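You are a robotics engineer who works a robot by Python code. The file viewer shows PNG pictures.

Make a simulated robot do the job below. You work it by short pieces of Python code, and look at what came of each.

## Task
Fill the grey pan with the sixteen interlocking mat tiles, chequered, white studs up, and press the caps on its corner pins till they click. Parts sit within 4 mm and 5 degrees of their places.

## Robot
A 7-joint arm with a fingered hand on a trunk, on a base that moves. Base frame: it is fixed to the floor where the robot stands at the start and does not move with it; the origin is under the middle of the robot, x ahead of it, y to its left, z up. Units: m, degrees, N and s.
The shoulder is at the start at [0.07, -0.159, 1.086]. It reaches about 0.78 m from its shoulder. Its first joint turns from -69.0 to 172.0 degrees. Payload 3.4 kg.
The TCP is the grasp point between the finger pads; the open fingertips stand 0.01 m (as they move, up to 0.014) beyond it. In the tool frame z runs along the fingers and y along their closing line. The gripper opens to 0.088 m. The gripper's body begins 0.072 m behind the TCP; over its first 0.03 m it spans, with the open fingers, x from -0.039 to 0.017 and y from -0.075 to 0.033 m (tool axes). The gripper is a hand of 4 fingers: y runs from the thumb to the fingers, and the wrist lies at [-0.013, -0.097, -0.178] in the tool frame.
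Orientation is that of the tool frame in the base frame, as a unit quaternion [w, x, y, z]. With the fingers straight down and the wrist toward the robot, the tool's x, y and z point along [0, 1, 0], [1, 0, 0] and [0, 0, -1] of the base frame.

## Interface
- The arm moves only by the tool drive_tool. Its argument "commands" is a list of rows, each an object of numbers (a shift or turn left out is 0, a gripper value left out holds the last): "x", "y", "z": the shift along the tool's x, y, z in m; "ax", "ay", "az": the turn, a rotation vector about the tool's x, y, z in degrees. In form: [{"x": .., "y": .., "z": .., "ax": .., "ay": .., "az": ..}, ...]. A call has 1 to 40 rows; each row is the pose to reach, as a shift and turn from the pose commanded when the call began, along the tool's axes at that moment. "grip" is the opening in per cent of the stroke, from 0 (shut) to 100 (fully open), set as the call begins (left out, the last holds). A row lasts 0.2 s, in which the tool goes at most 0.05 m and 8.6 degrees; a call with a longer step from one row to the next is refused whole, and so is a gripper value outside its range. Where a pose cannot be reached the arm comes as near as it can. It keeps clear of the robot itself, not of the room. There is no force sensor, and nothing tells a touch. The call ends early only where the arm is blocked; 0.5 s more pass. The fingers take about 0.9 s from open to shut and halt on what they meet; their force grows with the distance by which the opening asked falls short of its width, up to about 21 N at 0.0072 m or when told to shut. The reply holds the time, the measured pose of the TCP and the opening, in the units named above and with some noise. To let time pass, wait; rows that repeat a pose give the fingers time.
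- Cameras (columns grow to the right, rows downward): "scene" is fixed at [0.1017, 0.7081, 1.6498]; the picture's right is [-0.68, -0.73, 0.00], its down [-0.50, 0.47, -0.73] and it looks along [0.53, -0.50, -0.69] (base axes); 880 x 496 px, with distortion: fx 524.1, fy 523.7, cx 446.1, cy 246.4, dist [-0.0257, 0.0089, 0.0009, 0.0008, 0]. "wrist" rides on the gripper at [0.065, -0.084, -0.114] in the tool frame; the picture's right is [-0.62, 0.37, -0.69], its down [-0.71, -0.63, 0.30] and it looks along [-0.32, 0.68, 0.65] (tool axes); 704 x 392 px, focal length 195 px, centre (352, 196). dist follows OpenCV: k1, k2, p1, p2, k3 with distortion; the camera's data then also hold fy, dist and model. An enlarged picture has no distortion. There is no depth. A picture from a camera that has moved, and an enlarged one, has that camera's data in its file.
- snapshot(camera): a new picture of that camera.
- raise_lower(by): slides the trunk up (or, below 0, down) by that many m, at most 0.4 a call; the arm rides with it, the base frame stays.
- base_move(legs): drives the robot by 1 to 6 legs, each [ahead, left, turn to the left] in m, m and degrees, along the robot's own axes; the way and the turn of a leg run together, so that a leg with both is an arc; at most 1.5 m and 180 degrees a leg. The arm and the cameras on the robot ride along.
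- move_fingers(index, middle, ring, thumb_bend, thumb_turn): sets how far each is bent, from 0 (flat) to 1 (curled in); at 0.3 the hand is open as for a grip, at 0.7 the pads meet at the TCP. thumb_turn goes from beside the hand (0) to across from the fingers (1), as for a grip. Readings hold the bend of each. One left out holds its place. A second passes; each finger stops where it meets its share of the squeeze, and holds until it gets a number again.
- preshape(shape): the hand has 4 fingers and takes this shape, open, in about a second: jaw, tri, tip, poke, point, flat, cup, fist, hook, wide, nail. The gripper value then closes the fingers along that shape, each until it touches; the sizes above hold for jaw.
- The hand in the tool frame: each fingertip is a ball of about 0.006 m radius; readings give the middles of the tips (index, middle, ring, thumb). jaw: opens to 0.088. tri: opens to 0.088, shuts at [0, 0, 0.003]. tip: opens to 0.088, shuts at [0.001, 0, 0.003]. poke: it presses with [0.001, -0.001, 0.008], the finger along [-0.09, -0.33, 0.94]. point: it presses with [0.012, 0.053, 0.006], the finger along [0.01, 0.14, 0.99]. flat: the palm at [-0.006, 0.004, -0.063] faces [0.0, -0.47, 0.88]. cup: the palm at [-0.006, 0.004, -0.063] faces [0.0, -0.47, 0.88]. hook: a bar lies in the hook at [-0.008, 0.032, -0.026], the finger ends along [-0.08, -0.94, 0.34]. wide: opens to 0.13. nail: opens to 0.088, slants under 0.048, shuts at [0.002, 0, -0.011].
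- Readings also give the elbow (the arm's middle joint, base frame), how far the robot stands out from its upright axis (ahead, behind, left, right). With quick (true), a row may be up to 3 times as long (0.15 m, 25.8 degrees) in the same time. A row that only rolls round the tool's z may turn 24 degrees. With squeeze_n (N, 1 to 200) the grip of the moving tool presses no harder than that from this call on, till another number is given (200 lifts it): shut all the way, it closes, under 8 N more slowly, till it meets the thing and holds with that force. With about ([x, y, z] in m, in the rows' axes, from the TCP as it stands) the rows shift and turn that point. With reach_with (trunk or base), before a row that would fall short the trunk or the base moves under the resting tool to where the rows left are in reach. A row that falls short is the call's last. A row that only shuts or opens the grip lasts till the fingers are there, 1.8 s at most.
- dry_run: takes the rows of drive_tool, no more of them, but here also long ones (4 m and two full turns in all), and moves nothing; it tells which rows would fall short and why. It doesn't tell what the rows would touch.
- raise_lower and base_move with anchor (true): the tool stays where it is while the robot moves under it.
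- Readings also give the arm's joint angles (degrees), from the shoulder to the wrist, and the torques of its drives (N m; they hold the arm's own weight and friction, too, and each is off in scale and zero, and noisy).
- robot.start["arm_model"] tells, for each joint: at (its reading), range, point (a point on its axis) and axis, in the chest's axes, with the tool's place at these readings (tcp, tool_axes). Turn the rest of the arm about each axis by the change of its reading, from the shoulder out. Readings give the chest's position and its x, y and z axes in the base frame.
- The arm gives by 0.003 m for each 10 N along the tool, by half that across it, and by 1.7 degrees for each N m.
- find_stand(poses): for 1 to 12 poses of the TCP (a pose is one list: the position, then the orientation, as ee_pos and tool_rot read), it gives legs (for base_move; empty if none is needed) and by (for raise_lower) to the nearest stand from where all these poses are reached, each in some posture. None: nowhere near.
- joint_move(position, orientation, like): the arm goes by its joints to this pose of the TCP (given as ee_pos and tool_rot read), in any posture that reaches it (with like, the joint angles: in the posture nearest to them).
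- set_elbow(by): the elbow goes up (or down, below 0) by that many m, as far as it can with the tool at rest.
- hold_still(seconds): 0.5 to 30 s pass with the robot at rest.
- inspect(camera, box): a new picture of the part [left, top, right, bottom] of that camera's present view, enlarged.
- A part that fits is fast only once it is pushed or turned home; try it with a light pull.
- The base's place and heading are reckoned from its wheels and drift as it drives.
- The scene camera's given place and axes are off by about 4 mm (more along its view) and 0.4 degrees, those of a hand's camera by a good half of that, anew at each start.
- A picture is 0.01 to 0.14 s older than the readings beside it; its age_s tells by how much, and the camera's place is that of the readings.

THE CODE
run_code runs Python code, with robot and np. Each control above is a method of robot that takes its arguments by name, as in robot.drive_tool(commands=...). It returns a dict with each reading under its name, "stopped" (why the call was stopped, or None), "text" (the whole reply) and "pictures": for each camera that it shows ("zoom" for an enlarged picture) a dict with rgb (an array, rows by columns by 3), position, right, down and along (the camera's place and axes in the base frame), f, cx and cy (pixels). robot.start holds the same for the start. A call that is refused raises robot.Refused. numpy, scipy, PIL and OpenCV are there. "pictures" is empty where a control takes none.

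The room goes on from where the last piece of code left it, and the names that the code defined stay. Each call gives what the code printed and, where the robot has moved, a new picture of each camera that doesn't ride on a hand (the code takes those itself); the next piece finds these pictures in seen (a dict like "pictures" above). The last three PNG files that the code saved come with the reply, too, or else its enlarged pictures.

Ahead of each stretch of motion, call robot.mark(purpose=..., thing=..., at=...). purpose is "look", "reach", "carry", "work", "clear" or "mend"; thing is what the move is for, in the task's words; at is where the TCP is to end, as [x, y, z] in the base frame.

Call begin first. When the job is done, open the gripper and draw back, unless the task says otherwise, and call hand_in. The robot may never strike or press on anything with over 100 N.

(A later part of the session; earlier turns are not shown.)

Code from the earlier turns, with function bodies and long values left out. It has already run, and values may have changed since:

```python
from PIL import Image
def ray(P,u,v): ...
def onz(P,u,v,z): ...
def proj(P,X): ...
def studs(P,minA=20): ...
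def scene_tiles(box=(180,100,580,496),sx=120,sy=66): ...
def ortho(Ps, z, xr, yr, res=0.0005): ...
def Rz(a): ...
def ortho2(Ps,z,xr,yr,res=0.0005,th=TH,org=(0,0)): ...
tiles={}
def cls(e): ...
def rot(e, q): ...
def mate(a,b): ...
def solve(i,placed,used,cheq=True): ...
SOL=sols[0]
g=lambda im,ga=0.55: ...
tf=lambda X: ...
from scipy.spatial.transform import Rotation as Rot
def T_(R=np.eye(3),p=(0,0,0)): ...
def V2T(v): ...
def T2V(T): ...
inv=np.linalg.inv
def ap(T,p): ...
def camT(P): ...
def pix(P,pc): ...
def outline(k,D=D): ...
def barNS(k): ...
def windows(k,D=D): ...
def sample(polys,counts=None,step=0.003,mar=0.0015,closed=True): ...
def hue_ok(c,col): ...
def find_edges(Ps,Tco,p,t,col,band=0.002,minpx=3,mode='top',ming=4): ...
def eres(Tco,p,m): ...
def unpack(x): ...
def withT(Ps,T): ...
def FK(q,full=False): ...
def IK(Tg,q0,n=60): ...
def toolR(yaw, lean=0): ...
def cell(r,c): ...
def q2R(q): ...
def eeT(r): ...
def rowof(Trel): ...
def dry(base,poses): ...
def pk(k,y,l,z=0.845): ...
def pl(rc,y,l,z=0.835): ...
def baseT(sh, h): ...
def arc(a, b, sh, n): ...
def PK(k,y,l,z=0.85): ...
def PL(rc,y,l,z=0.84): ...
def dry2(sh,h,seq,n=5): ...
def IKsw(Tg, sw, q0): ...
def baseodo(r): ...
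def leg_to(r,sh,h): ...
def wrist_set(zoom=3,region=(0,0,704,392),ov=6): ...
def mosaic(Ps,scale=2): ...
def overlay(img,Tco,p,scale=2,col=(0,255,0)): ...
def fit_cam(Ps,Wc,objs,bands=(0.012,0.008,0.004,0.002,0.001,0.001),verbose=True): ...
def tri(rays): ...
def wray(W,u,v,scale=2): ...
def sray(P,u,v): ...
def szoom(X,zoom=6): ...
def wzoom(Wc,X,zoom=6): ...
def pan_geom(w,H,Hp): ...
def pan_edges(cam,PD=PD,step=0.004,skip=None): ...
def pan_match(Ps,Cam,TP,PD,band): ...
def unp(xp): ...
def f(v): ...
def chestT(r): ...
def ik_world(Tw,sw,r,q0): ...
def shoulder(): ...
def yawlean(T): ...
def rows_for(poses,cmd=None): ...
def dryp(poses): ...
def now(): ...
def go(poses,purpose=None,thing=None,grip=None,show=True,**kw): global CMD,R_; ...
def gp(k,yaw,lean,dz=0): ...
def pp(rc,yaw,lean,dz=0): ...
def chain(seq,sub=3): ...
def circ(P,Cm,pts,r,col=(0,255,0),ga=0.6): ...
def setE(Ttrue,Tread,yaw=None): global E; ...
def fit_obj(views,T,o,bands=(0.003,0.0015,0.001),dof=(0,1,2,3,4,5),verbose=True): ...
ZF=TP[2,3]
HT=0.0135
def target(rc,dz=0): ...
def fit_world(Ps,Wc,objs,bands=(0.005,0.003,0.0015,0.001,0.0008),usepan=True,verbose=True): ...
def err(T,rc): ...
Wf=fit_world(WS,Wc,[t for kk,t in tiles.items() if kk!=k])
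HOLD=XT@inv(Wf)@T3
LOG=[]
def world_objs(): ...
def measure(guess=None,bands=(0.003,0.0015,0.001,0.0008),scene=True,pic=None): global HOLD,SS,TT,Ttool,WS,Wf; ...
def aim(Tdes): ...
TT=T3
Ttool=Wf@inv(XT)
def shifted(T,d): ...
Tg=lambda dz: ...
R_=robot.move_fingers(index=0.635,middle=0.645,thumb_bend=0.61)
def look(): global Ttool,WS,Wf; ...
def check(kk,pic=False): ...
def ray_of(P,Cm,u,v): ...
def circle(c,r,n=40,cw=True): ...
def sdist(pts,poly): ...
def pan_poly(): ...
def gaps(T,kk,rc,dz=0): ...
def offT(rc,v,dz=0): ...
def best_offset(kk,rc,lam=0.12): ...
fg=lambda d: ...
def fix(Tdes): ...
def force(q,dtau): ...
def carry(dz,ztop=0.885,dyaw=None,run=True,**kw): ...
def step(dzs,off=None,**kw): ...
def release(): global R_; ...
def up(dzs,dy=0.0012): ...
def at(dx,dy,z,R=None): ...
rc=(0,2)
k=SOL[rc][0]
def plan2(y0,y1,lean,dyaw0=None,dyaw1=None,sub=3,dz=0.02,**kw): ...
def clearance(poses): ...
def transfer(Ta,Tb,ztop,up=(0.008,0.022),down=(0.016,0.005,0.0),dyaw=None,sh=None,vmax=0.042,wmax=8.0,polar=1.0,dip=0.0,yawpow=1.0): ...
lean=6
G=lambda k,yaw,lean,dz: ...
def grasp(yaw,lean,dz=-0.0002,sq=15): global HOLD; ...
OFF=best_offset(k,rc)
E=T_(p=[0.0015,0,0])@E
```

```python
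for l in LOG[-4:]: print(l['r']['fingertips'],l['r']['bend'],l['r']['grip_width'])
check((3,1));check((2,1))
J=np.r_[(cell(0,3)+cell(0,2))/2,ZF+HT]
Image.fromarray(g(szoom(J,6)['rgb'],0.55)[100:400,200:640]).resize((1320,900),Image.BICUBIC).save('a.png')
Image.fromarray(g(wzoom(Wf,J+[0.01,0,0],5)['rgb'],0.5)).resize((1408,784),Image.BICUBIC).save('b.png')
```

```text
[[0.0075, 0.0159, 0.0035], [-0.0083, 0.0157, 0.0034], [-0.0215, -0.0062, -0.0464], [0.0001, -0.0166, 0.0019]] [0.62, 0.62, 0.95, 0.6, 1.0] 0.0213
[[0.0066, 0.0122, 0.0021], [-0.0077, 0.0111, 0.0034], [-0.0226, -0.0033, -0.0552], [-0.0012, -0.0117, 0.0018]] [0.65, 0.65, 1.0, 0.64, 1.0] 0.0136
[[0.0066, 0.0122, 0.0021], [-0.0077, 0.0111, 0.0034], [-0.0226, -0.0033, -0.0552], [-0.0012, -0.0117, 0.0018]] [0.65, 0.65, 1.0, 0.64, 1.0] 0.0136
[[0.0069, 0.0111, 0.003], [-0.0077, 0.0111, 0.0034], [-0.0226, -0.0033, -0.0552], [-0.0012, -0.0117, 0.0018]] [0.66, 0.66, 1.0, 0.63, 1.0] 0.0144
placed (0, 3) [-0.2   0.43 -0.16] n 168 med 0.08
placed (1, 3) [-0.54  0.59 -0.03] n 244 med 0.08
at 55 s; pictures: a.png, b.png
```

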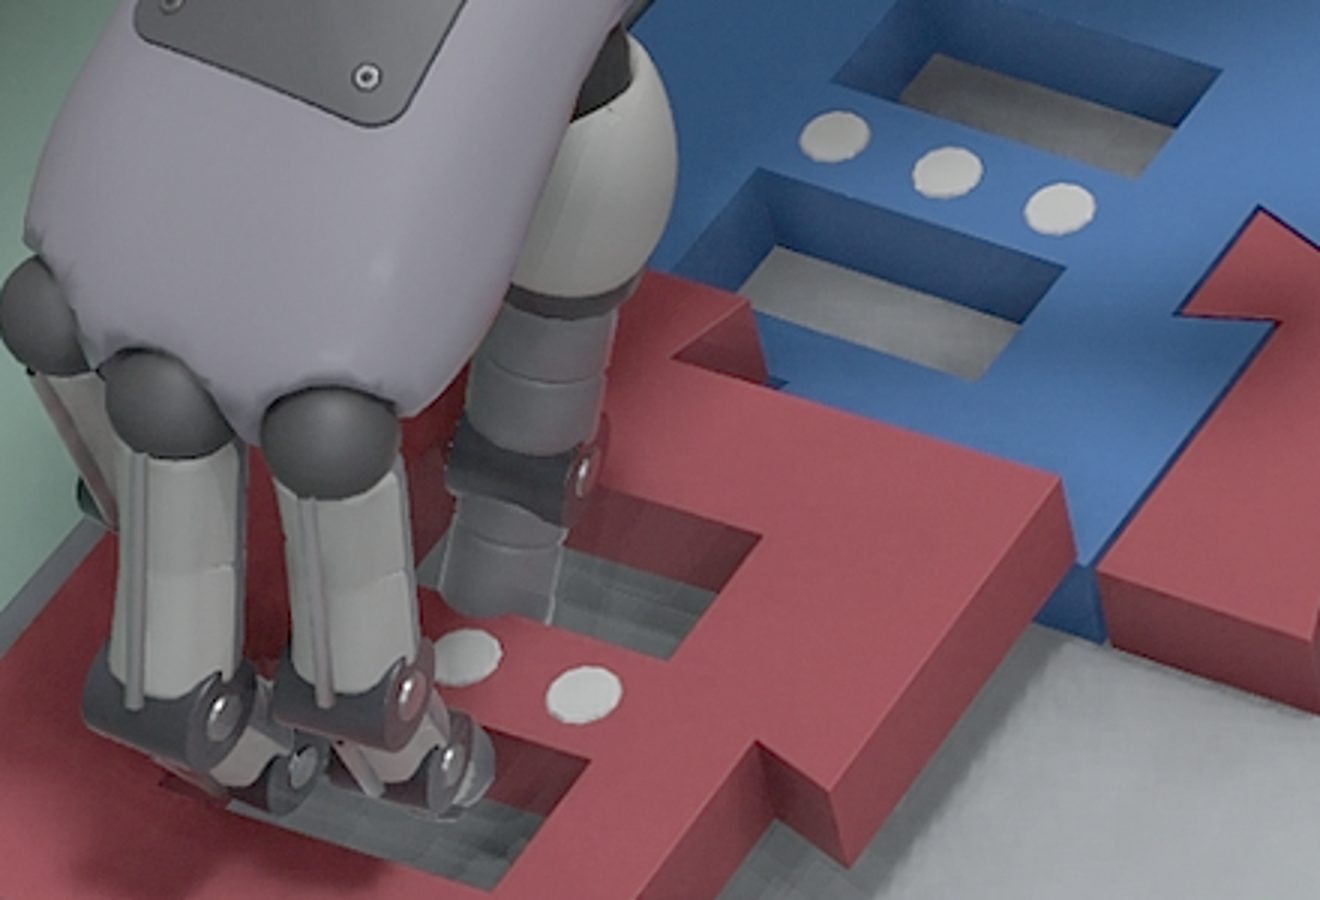

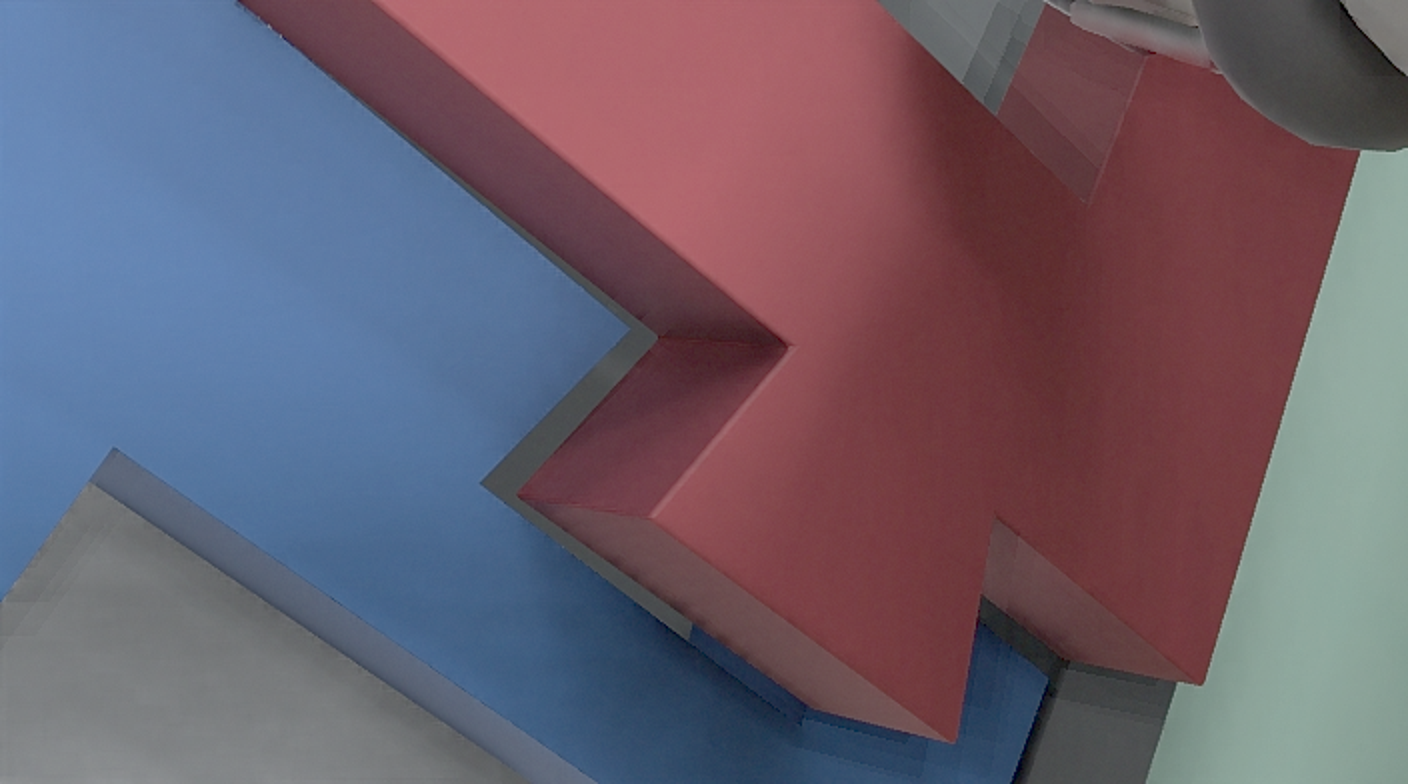

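```python
step([0.016,0.0162])
```

```text
t 55.9 ee-cmd [-0.3 -3.8  2.6] [0.01 0.06 0.1 ] w 0.0144 q [98.5, 40.0, 64.0, 75.2, -49.1, -41.6, -57.6]
 cam n 350 med 0.2 inl 301 pan 147 0.25
 obj n [154] med 0.09 inl 146 sd [0.02 0.02 0.02 0.02 0.03 0.02]
 hand-cmd [ 0.76 -1.46  0.84  0.04 -0.    0.13] read-cmd [-0.94 -4.6   1.54  0.02 -0.07  0.3 ] slip [-0.1   0.13  0.08  0.05 -0.26  0.75]
 TILE (0, 2) [ 0.23  0.08 15.73  0.28 -0.01  0.52]  wrist only [ 0.31  0.17 15.64  0.32 -0.01  0.56] tq [14.07, -0.56, 5.02, -1.24, 0.42, 0.55, 0.04]
 gaps {'pan': 0.17, (1, 3): 1.91, (0, 3): -0.19} aim [ 0.02  0.46 -0.07]
at 56 s; pictures: scene, a.png
```

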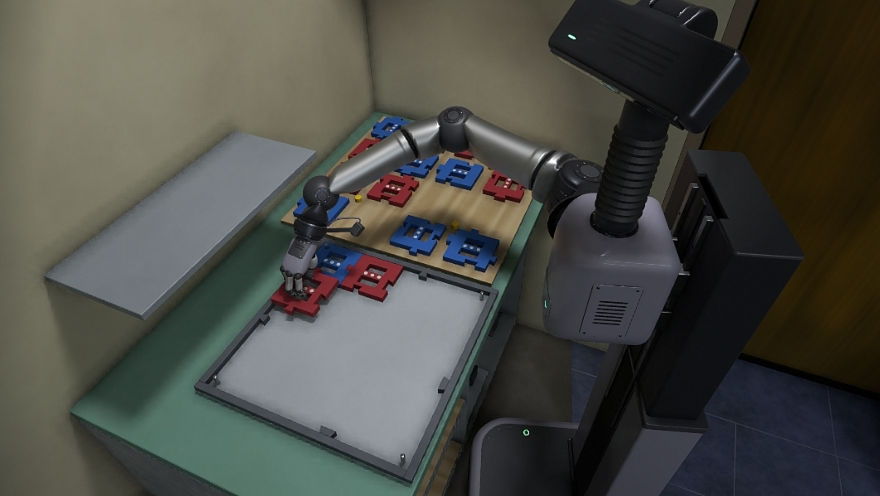

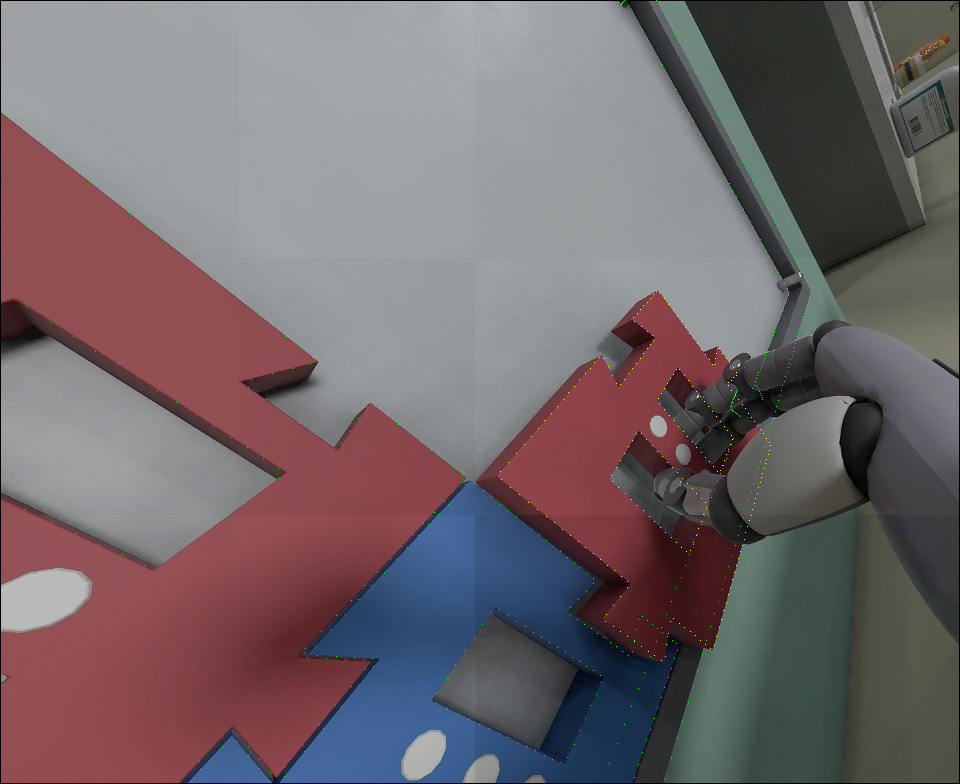

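```python
R_=robot.hold_still(seconds=1.0); measure(); print(R_['fingertips'],R_['bend'],R_['grip_width'])
```

```text
cam n 351 med 0.21 inl 303 pan 147 0.23
 obj n [154] med 0.09 inl 146 sd [0.02 0.02 0.03 0.02 0.03 0.02]
 hand-cmd [ 0.51 -1.68  0.67  0.02 -0.04  0.25] read-cmd [-1.16 -4.75  1.38 -0.   -0.11  0.36] slip [ 0.    0.01  0.01  0.    0.   -0.01]
 TILE (0, 2) [ 0.46 -0.15 15.93  0.31 -0.04  0.4 ]  wrist only [ 0.54 -0.06 15.83  0.36 -0.05  0.45] tq [13.48, -0.95, 5.24, -1.45, 0.52, 0.46, 0.03]
[[0.0069, 0.0111, 0.003], [-0.0077, 0.0111, 0.0034], [-0.0226, -0.0033, -0.0552], [-0.0012, -0.0117, 0.0018]] [0.66, 0.66, 1.0, 0.63, 1.0] 0.0144
at 57 s; pictures: scene, a.png
```

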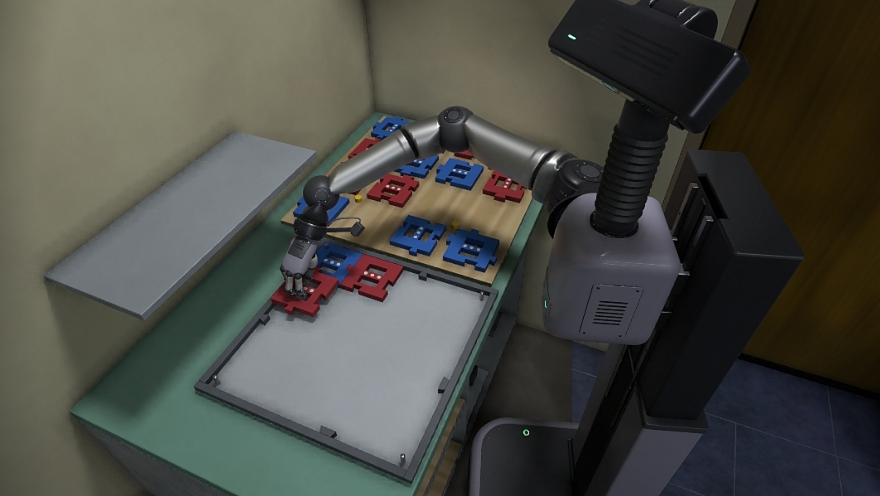

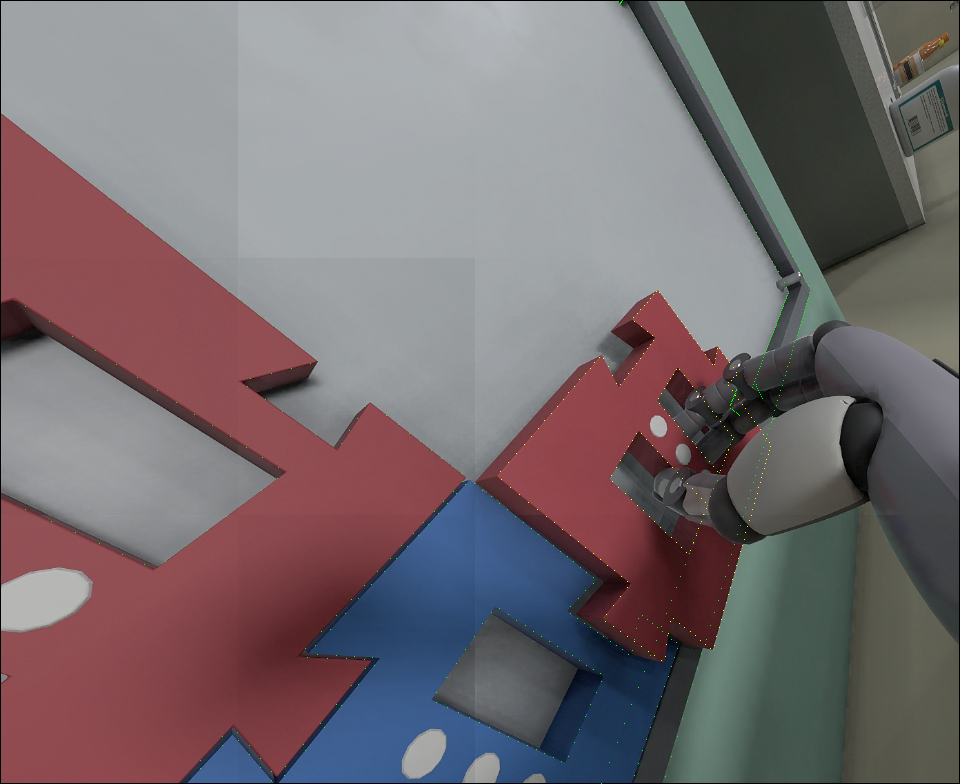

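```python
step([0.016,0.016],off=np.array([-0.05,0.55,-0.1]))
```

```text
t 57.6 ee-cmd [-0.2 -3.4  1.4] [0.15 0.01 0.2 ] w 0.0134 q [99.0, 39.7, 63.4, 75.4, -49.5, -41.4, -56.4]
 cam n 348 med 0.22 inl 307 pan 146 0.26
 obj n [153] med 0.1 inl 145 sd [0.01 0.02 0.02 0.02 0.03 0.02]
 hand-cmd [ 0.54 -1.22  0.4   0.12  0.04  0.17] read-cmd [ 0.47 -4.04  1.47  0.08 -0.1   0.24] slip [ 0.26  0.13 -0.29 -1.38  0.09 -1.02]
 TILE (0, 2) [-0.37  0.88 16.    1.27 -0.01 -1.04]  wrist only [-0.29  0.97 15.9   1.32  0.01 -0.99] tq [13.43, -0.64, 5.54, -1.19, 0.51, 0.55, -0.02]
 gaps {'pan': 0.33, (1, 3): 2.24, (0, 3): -0.9} aim [-0.05  0.55 -0.1 ]
at 58 s; pictures: scene, a.png
```

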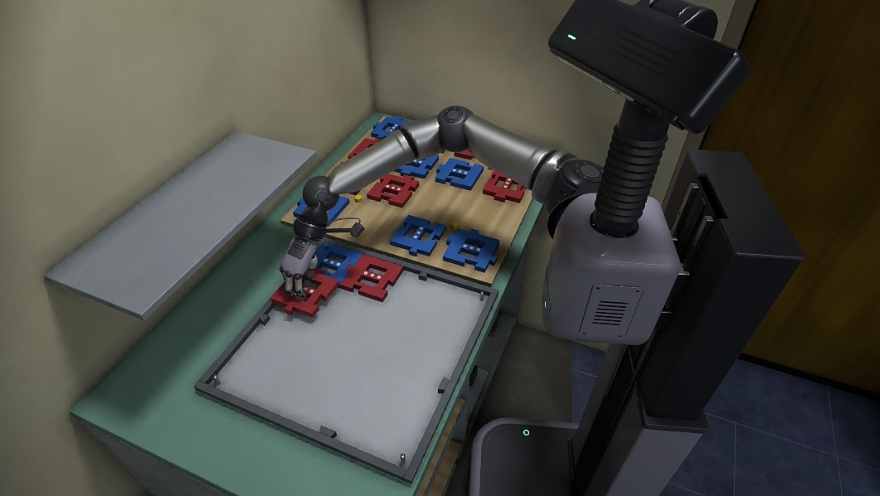

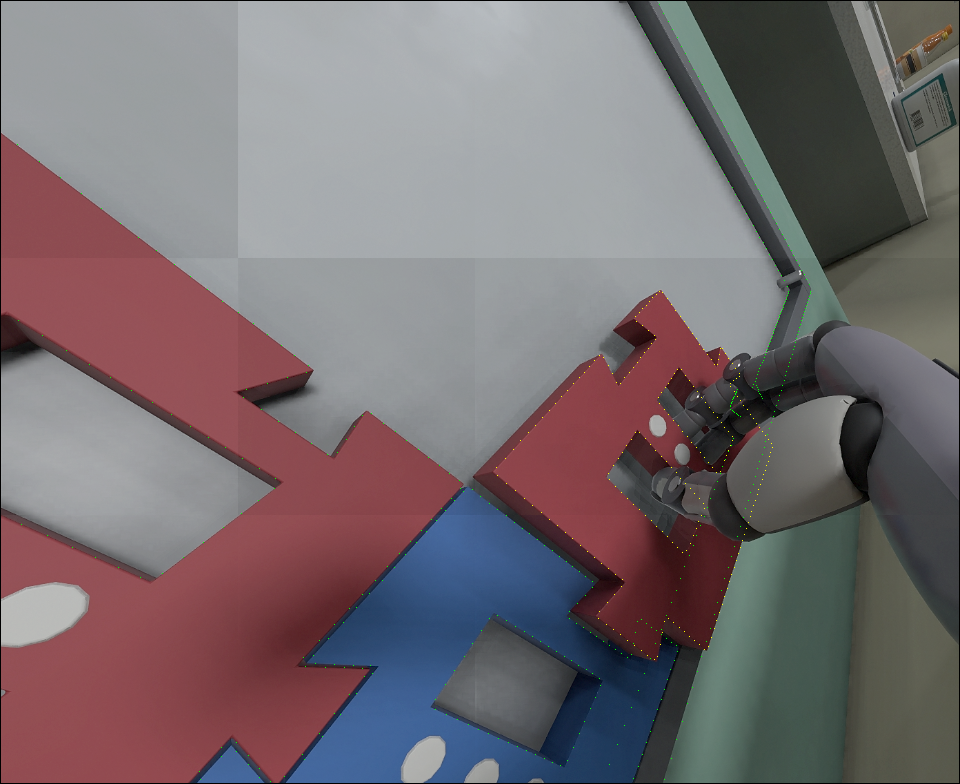

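```python
print(R_['fingertips'],R_['bend'])
step([0.017,0.017,0.017],off=np.array([-0.05,0.5,-0.07]),squeeze_n=200); print(R_['fingertips'],R_['bend'])
```

```text
[[0.0069, 0.0111, 0.003], [-0.0085, 0.0109, 0.002], [-0.0226, -0.0033, -0.0552], [0.0002, -0.0131, 0.0019]] [0.66, 0.66, 1.0, 0.64, 1.0]
t 58.3 ee-cmd [ 0.6 -3.  -0.7] [0.21 0.06 0.2 ] w 0.0121 q [99.4, 38.7, 63.2, 74.5, -49.6, -43.0, -56.7]
 cam n 356 med 0.21 inl 305 pan 143 0.24
 obj n [155] med 0.11 inl 148 sd [0.02 0.02 0.03 0.03 0.03 0.02]
 hand-cmd [ 1.08 -0.42 -0.16  0.05  0.12  0.1 ] read-cmd [-0.85 -2.93  0.9   0.17 -0.04  0.05] slip [ 0.2  -0.15  0.01  0.66 -0.65  0.55]
 TILE (0, 2) [-0.82  1.43 17.54 -0.6   0.72  0.56]  wrist only [-0.74  1.51 17.46 -0.57  0.72  0.6 ] tq [14.0, -1.2, 4.97, -1.76, 0.42, 0.41, 0.05]
 gaps {'pan': 1.36, (1, 3): 1.2, (0, 3): -0.05} aim [-0.05  0.5  -0.07]
[[0.0077, 0.0113, 0.0034], [-0.0079, 0.0107, 0.0026], [-0.0226, -0.0033, -0.0552], [0.0002, -0.0131, 0.0019]] [0.67, 0.66, 1.0, 0.64, 1.0]
at 58 s; pictures: scene, a.png
```

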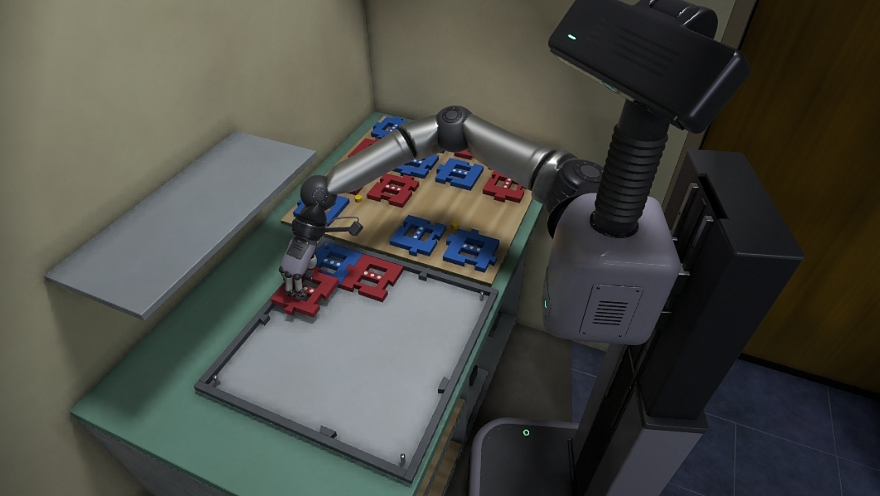

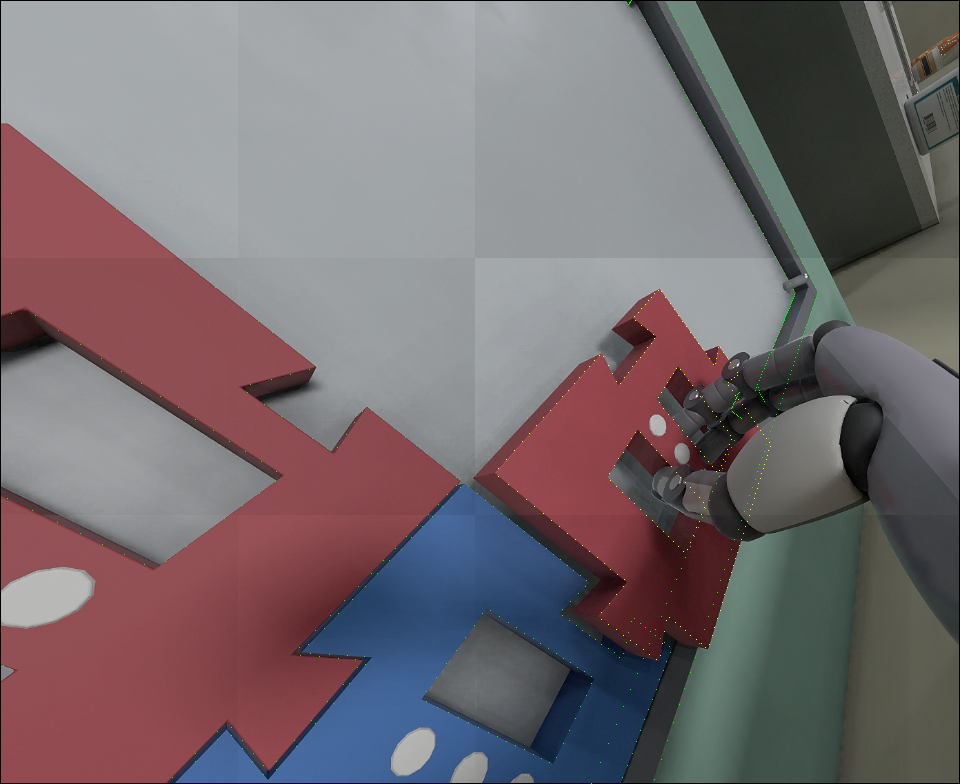

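```python
def keepT(off,dz,keep=1.0):
    e=np.radians(err(TT,rc)[3:5])*keep; Rt=Rot.from_rotvec([e[0],e[1],0]).as_matrix(); T=offT(rc,off,dz)
    R=Rt@T[:3,:3]; p=T[:3,3].copy(); p[:2]+=R[:2,2]*HT*0.8
    return T_(R,p)
def step(dzs,off=None,keep=0.0,**kw):
    off=OFF if off is None else off
    go([aim(keepT(off,z,keep)) for z in dzs],'carry','mat tile',**kw); measure(); print(' gaps',fg(gaps(TT,k,rc,-HT)),'aim',np.round(off,2))
step([0.0168,0.0165],keep=1.0)
```

```text
t 59.1 ee-cmd [ 1.  -4.2 -0.3] [0.06 0.04 0.06] w 0.0121 q [99.4, 38.9, 63.0, 74.4, -49.6, -42.7, -56.5]
 cam n 359 med 0.22 inl 312 pan 148 0.26
 obj n [154] med 0.1 inl 147 sd [0.02 0.02 0.02 0.03 0.03 0.02]
 hand-cmd [ 0.67 -1.35  0.09  0.11  0.1  -0.01] read-cmd [-1.37 -5.96  0.59  0.17  0.09  0.09] slip [ 0.01  0.01  0.01  0.05 -0.01  0.02]
 TILE (0, 2) [ 0.56 -0.37 16.31 -0.72  0.72  0.06]  wrist only [ 0.63 -0.27 16.21 -0.69  0.73  0.12] tq [13.28, -1.12, 5.5, -1.7, 0.59, 0.39, -0.02]
 gaps {'pan': 0.41, (1, 3): 1.67, (0, 3): -0.45} aim [ 0.02  0.46 -0.07]
at 59 s; pictures: scene, a.png
```

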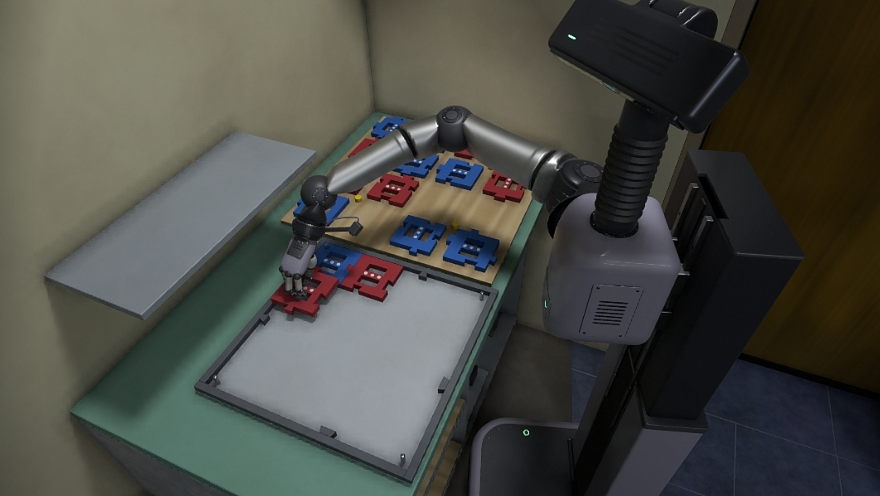

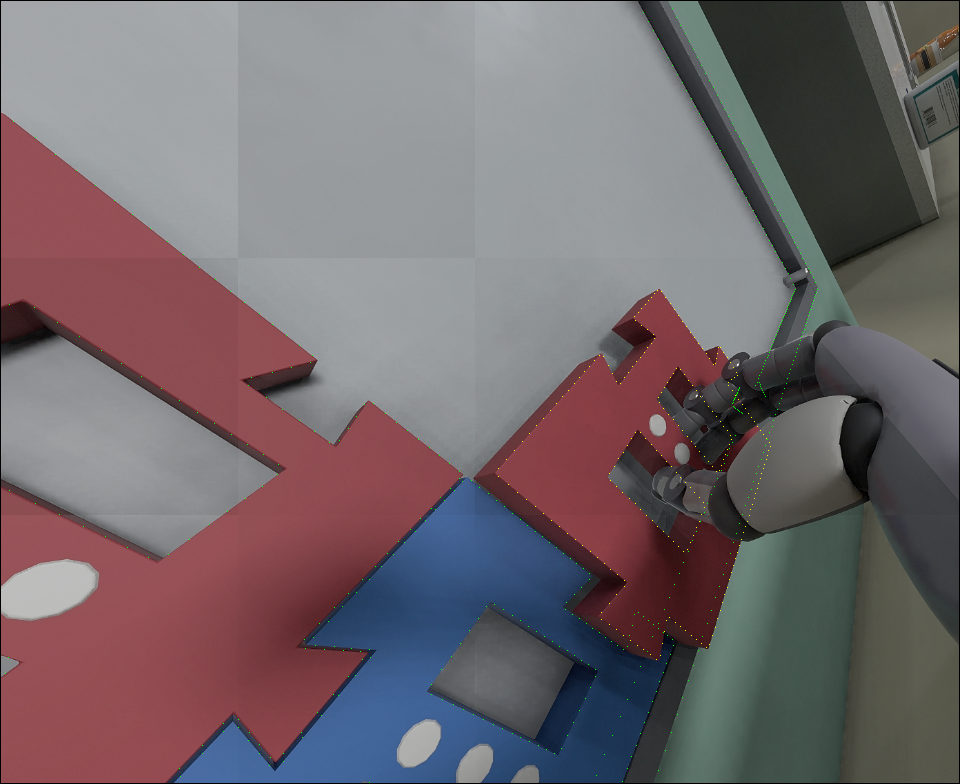

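```python
step([0.0163,0.0150,0.0125,0.010],keep=1.0,off=np.array([0.0,0.55,-0.07]))
```

```text
t 61.0 ee-cmd [-0.7 -3.5  2.5] [ 0.15  0.06 -0.08] w 0.012 q [98.4, 38.4, 62.9, 73.8, -49.4, -42.0, -57.1]
 cam n 350 med 0.23 inl 298 pan 150 0.25
 obj n [162] med 0.1 inl 155 sd [0.01 0.02 0.02 0.02 0.03 0.01]
 hand-cmd [ 0.25 -1.11  1.8   0.11  0.13 -0.18] read-cmd [-1.42 -3.55  2.96  0.18  0.08 -0.2 ] slip [ 0.19 -0.03 -0.06 -0.22  0.18 -0.21]
 TILE (0, 2) [ 0.56  0.94  8.28 -0.53  0.56 -0.12]  wrist only [ 0.63  1.01  8.19 -0.5   0.58 -0.1 ] tq [13.54, -1.08, 5.27, -1.8, 0.52, 0.58, 0.01]
 gaps {'pan': 0.33, (1, 3): 1.88, (0, 3): 0.14} aim [ 0.    0.55 -0.07]
at 61 s; pictures: scene, a.png
```

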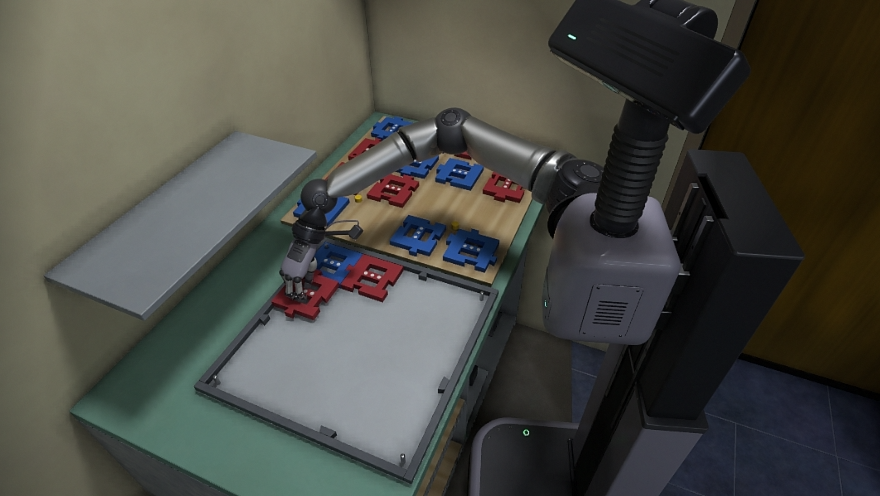

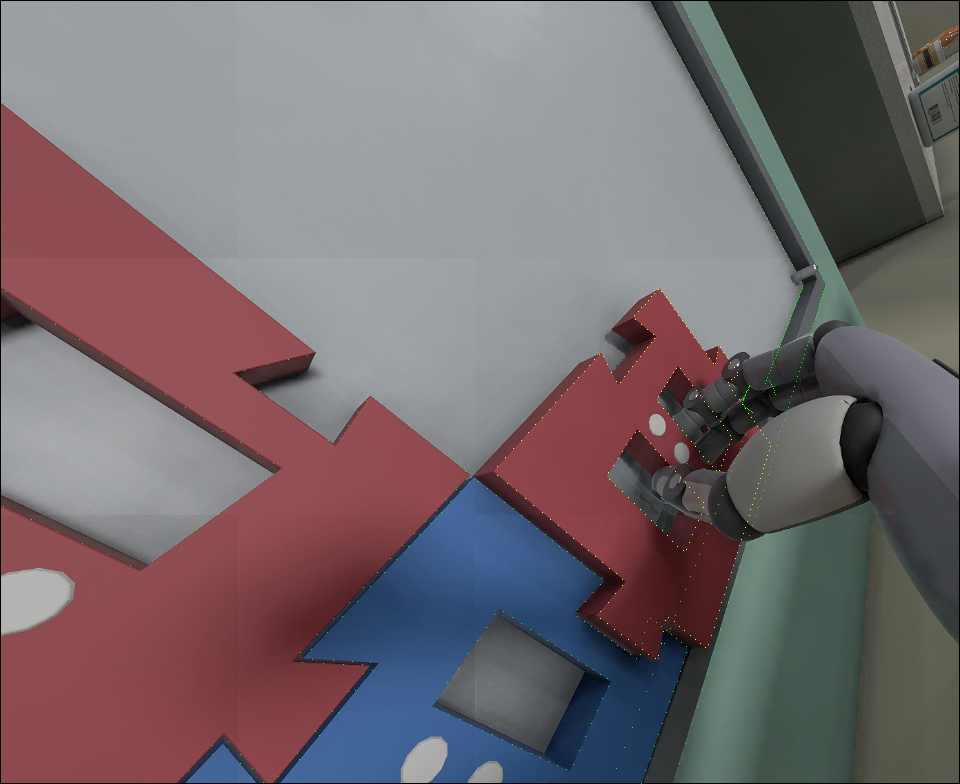

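```python
step([0.005,0.0015,-0.001],off=np.array([0.0,0.2,0.0])); check((3,1));check((2,1)); print(R_['bend'])
```

```text
t 61.9 ee-cmd [-0.4 -3.1  2.8] [ 0.36 -0.04 -0.02] w 0.012 q [97.5, 38.6, 62.7, 74.2, -49.7, -40.3, -57.7]
 cam n 352 med 0.23 inl 315 pan 141 0.27
 obj n [164] med 0.08 inl 155 sd [0.02 0.02 0.02 0.02 0.03 0.01]
 hand-cmd [-0.08 -0.44  0.99  0.32  0.14 -0.08] read-cmd [-1.08 -3.43  1.9   0.32  0.02 -0.05] slip [ 0.01  0.02  0.11 -0.24 -0.   -0.23]
 TILE (0, 2) [ 0.27  0.89 -0.05  0.05  0.01 -0.36]  wrist only [ 0.38  1.01 -0.22  0.13 -0.03 -0.34] tq [12.27, -1.01, 4.4, -0.69, 0.42, 0.39, 0.06]
 gaps {'pan': 0.28, (1, 3): 1.79, (0, 3): 0.49} aim [0.  0.2 0. ]
placed (0, 3) [-0.21  0.44 -0.19] n 184 med 0.08
placed (1, 3) [-0.53  0.59 -0.03] n 244 med 0.08
[0.67, 0.66, 1.0, 0.64, 1.0]
at 62 s; pictures: scene, a.png
```

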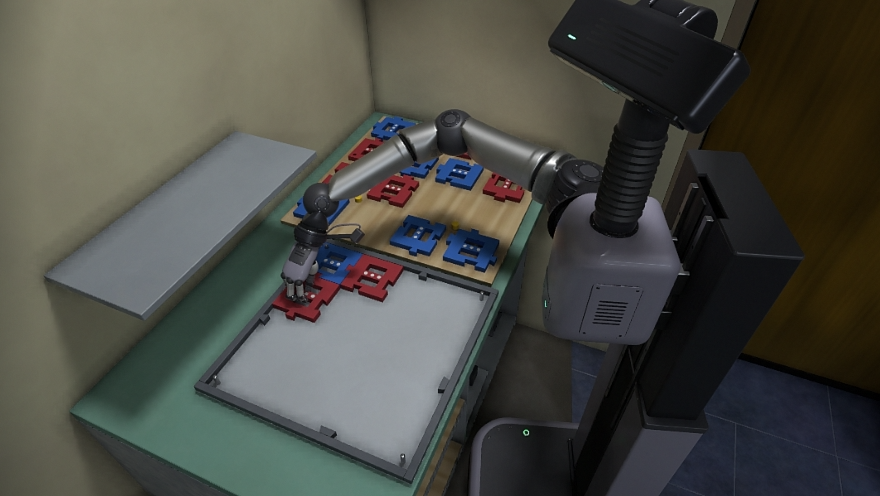

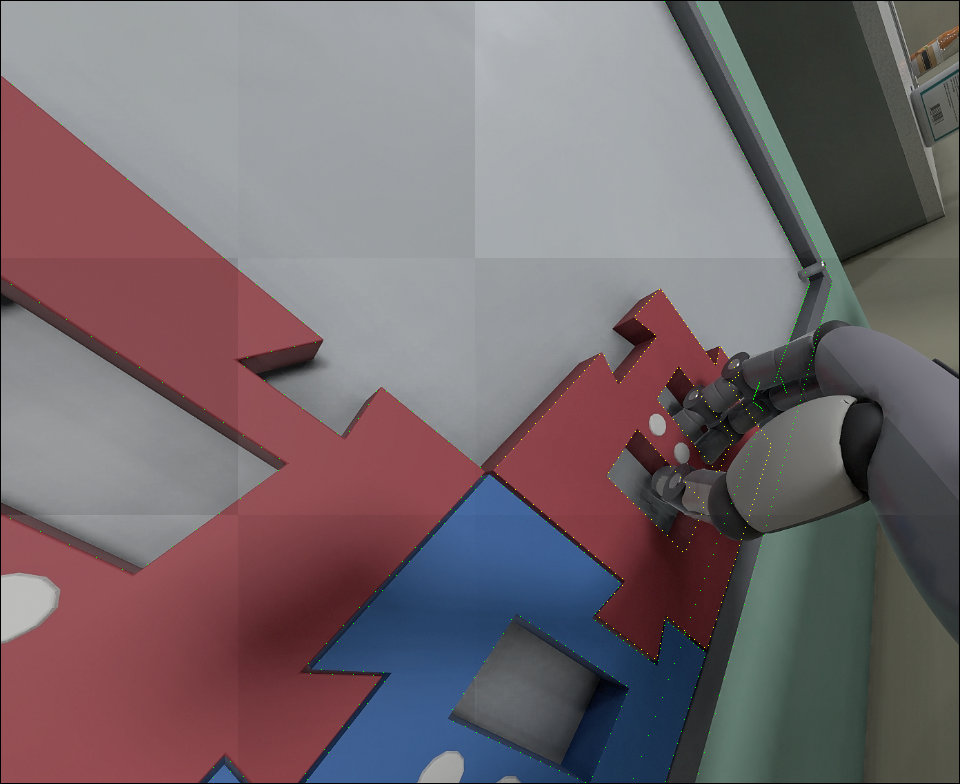

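```python
def nudge(dx,dy,dz,dyaw=0,n=2):
    c=TT[:3,3]; M=T_(p=c+np.array([dx,dy,dz])*1e-3)@T_(Rz(np.radians(dyaw)))@T_(p=-c)
    go([M@now()]*n,'carry','mat tile'); measure()
nudge(-0.05,-0.45,1.0,0.25); check((3,1));check((2,1))
```

```text
t 62.3 ee-cmd [-0.1 -2.7  3.8] [ 0.3  -0.18  0.23] w 0.012 q [97.5, 38.8, 62.7, 74.5, -49.7, -40.1, -57.7]
 cam n 351 med 0.24 inl 307 pan 141 0.3
 obj n [165] med 0.09 inl 156 sd [0.02 0.02 0.02 0.03 0.03 0.01]
 hand-cmd [ 0.3  -0.    2.1   0.2  -0.01  0.22] read-cmd [-1.72 -2.78  2.44  0.14 -0.09  0.17] slip [-0.27  0.02  0.15  0.17 -0.16  0.03]
 TILE (0, 2) [ 0.26  0.88 -0.05  0.02  0.03 -0.37]  wrist only [ 0.37  1.03 -0.24  0.12 -0.05 -0.34] tq [12.38, -0.67, 4.03, -0.21, 0.58, -0.01, 0.02]
placed (0, 3) [-0.23  0.46 -0.2 ] n 181 med 0.09
placed (1, 3) [-0.54  0.59 -0.03] n 244 med 0.08
at 62 s; pictures: scene, a.png
```

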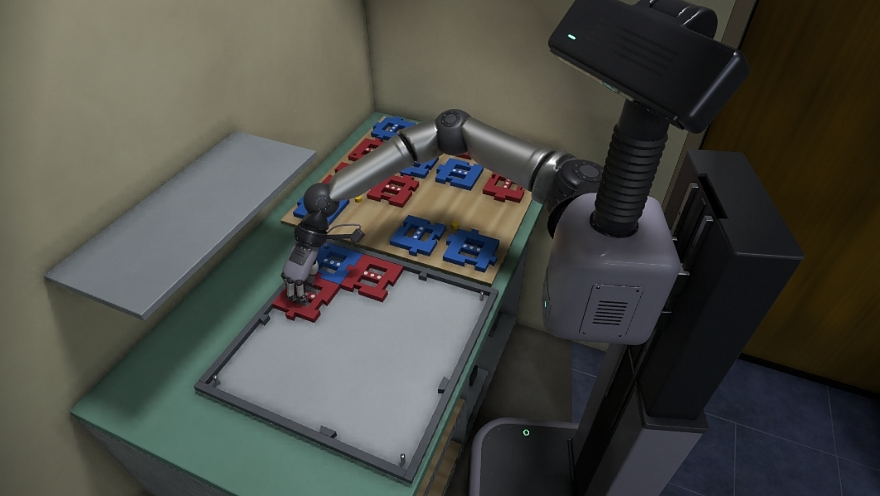

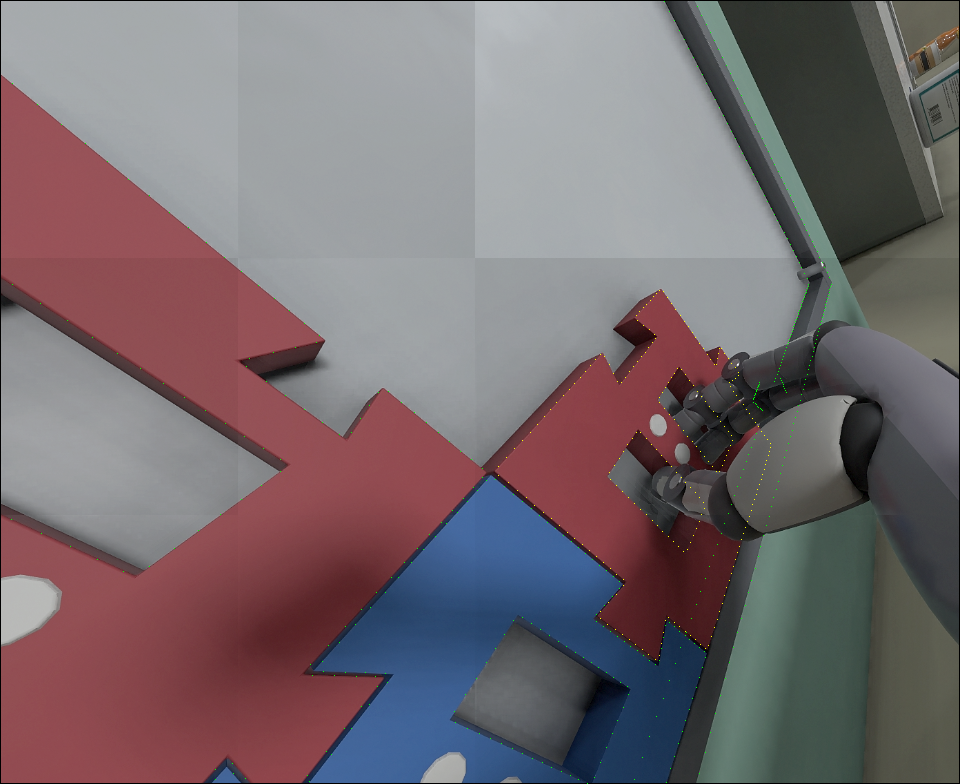

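```python
tiles[k]['T']=TT.copy(); tiles[k]['rc']=rc
for r2 in [(0,1),(1,2)]:
    o=best_offset(SOL[r2][0],r2); print(r2,o.round(2),fg(gaps(offT(r2,o),SOL[r2][0],r2)))
print(force(R_['joint angles'],np.array(R_['joint torques'])-[13.5,-1.05,5.3,-1.7,0.53,0.47,0.01]))
```

```text
(0, 1) [ 0.3   0.6  -0.21] {'pan': 0.37, (0, 2): 0.28}
(1, 2) [-0.46  1.22 -0.06] {(0, 2): 0.37, (1, 3): 0.44, (0, 3): 1.69}
(array([-2.6,  0.7, -1.2]), array([ 0.31,  0.6 , -0.35,  0.6 , -0.04,  0.09, -0.05]))
at 62 s; pictures: none, as the robot has not moved
```

```python
nudge(0,0,1.5,0); check((3,1));check((2,1))
```

```text
t 63.5 ee-cmd [-0.9 -3.4  1.3] [ 0.29 -0.07  0.34] w 0.012 q [97.8, 38.8, 62.7, 74.4, -49.6, -40.4, -57.7]
 cam n 351 med 0.25 inl 305 pan 144 0.28
 obj n [165] med 0.09 inl 159 sd [0.01 0.01 0.02 0.02 0.02 0.01]
 hand-cmd [-0.06 -0.53  1.76  0.21  0.02  0.21] read-cmd [-0.88 -2.95  3.09  0.31 -0.08  0.24] slip [ 0.22  0.03 -0.24  0.12 -0.13  0.07]
 TILE (0, 2) [ 0.35  0.31  1.59 -0.1   0.18 -0.29]  wrist only [ 0.42  0.39  1.48 -0.07  0.2  -0.26] tq [14.23, -1.29, 5.22, -1.37, 0.5, 0.44, 0.04]
placed (0, 3) [-0.22  0.44 -0.17] n 183 med 0.13
placed (1, 3) [-0.54  0.59 -0.03] n 244 med 0.08
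at 63 s; pictures: scene, a.png
```

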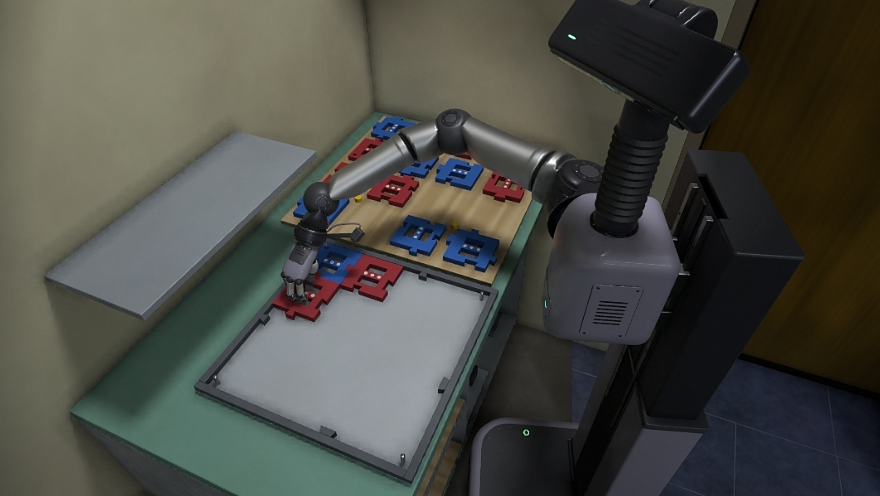

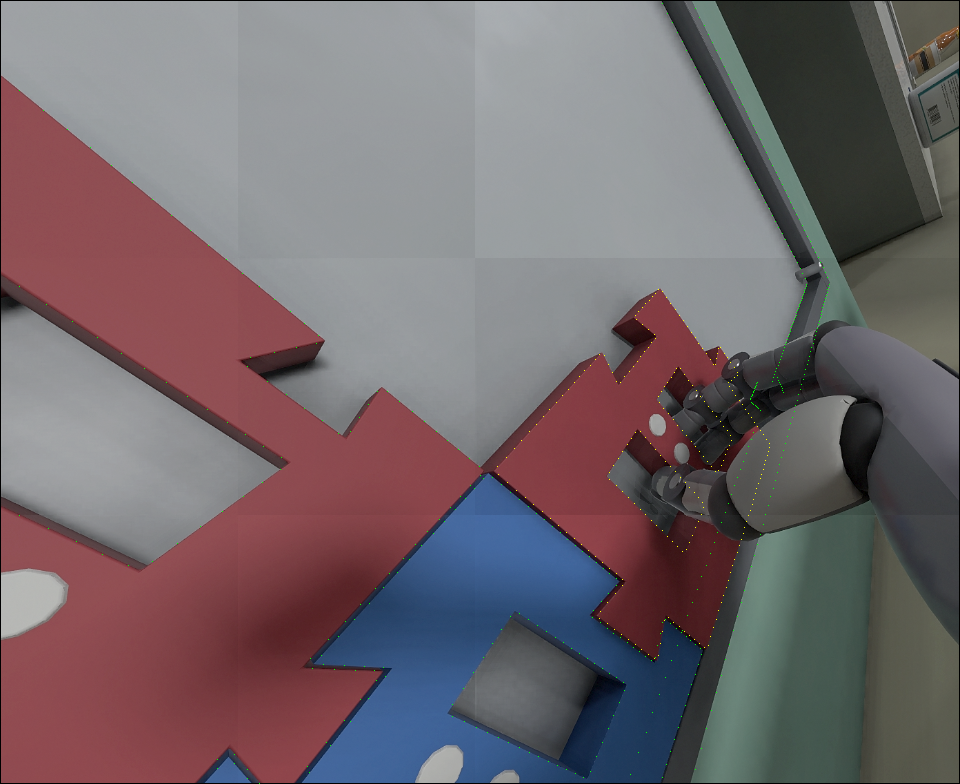

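```python
c=TT[:3,3]; M=lambda dz:T_(p=c+np.array([-0.45,-0.35,dz])*1e-3)@T_(Rz(np.radians(0.2)))@T_(p=-c)@now()
go([M(-0.3),M(-2.2)],'carry','mat tile'); measure()
```

```text
t 64.7 ee-cmd [-1.  -2.5  0.9] [ 0.19 -0.2   0.1 ] w 0.012 q [97.5, 39.0, 62.9, 74.5, -49.4, -40.5, -58.6]
 cam n 359 med 0.25 inl 319 pan 145 0.26
 obj n [165] med 0.08 inl 158 sd [0.01 0.01 0.02 0.02 0.02 0.01]
 hand-cmd [-0.03 -0.68  0.68  0.1  -0.02 -0.08] read-cmd [-1.49 -4.69  1.24  0.21 -0.   -0.11] slip [-0.07 -0.18  0.07  0.54 -0.02 -0.35]
 TILE (0, 2) [-0.2  -0.03  0.53 -0.57  0.16 -0.14]  wrist only [-0.14  0.03  0.45 -0.54  0.14 -0.13] tq [12.86, 0.24, 4.18, -1.08, 0.32, 0.22, 0.0]
at 65 s; pictures: scene, a.png
```

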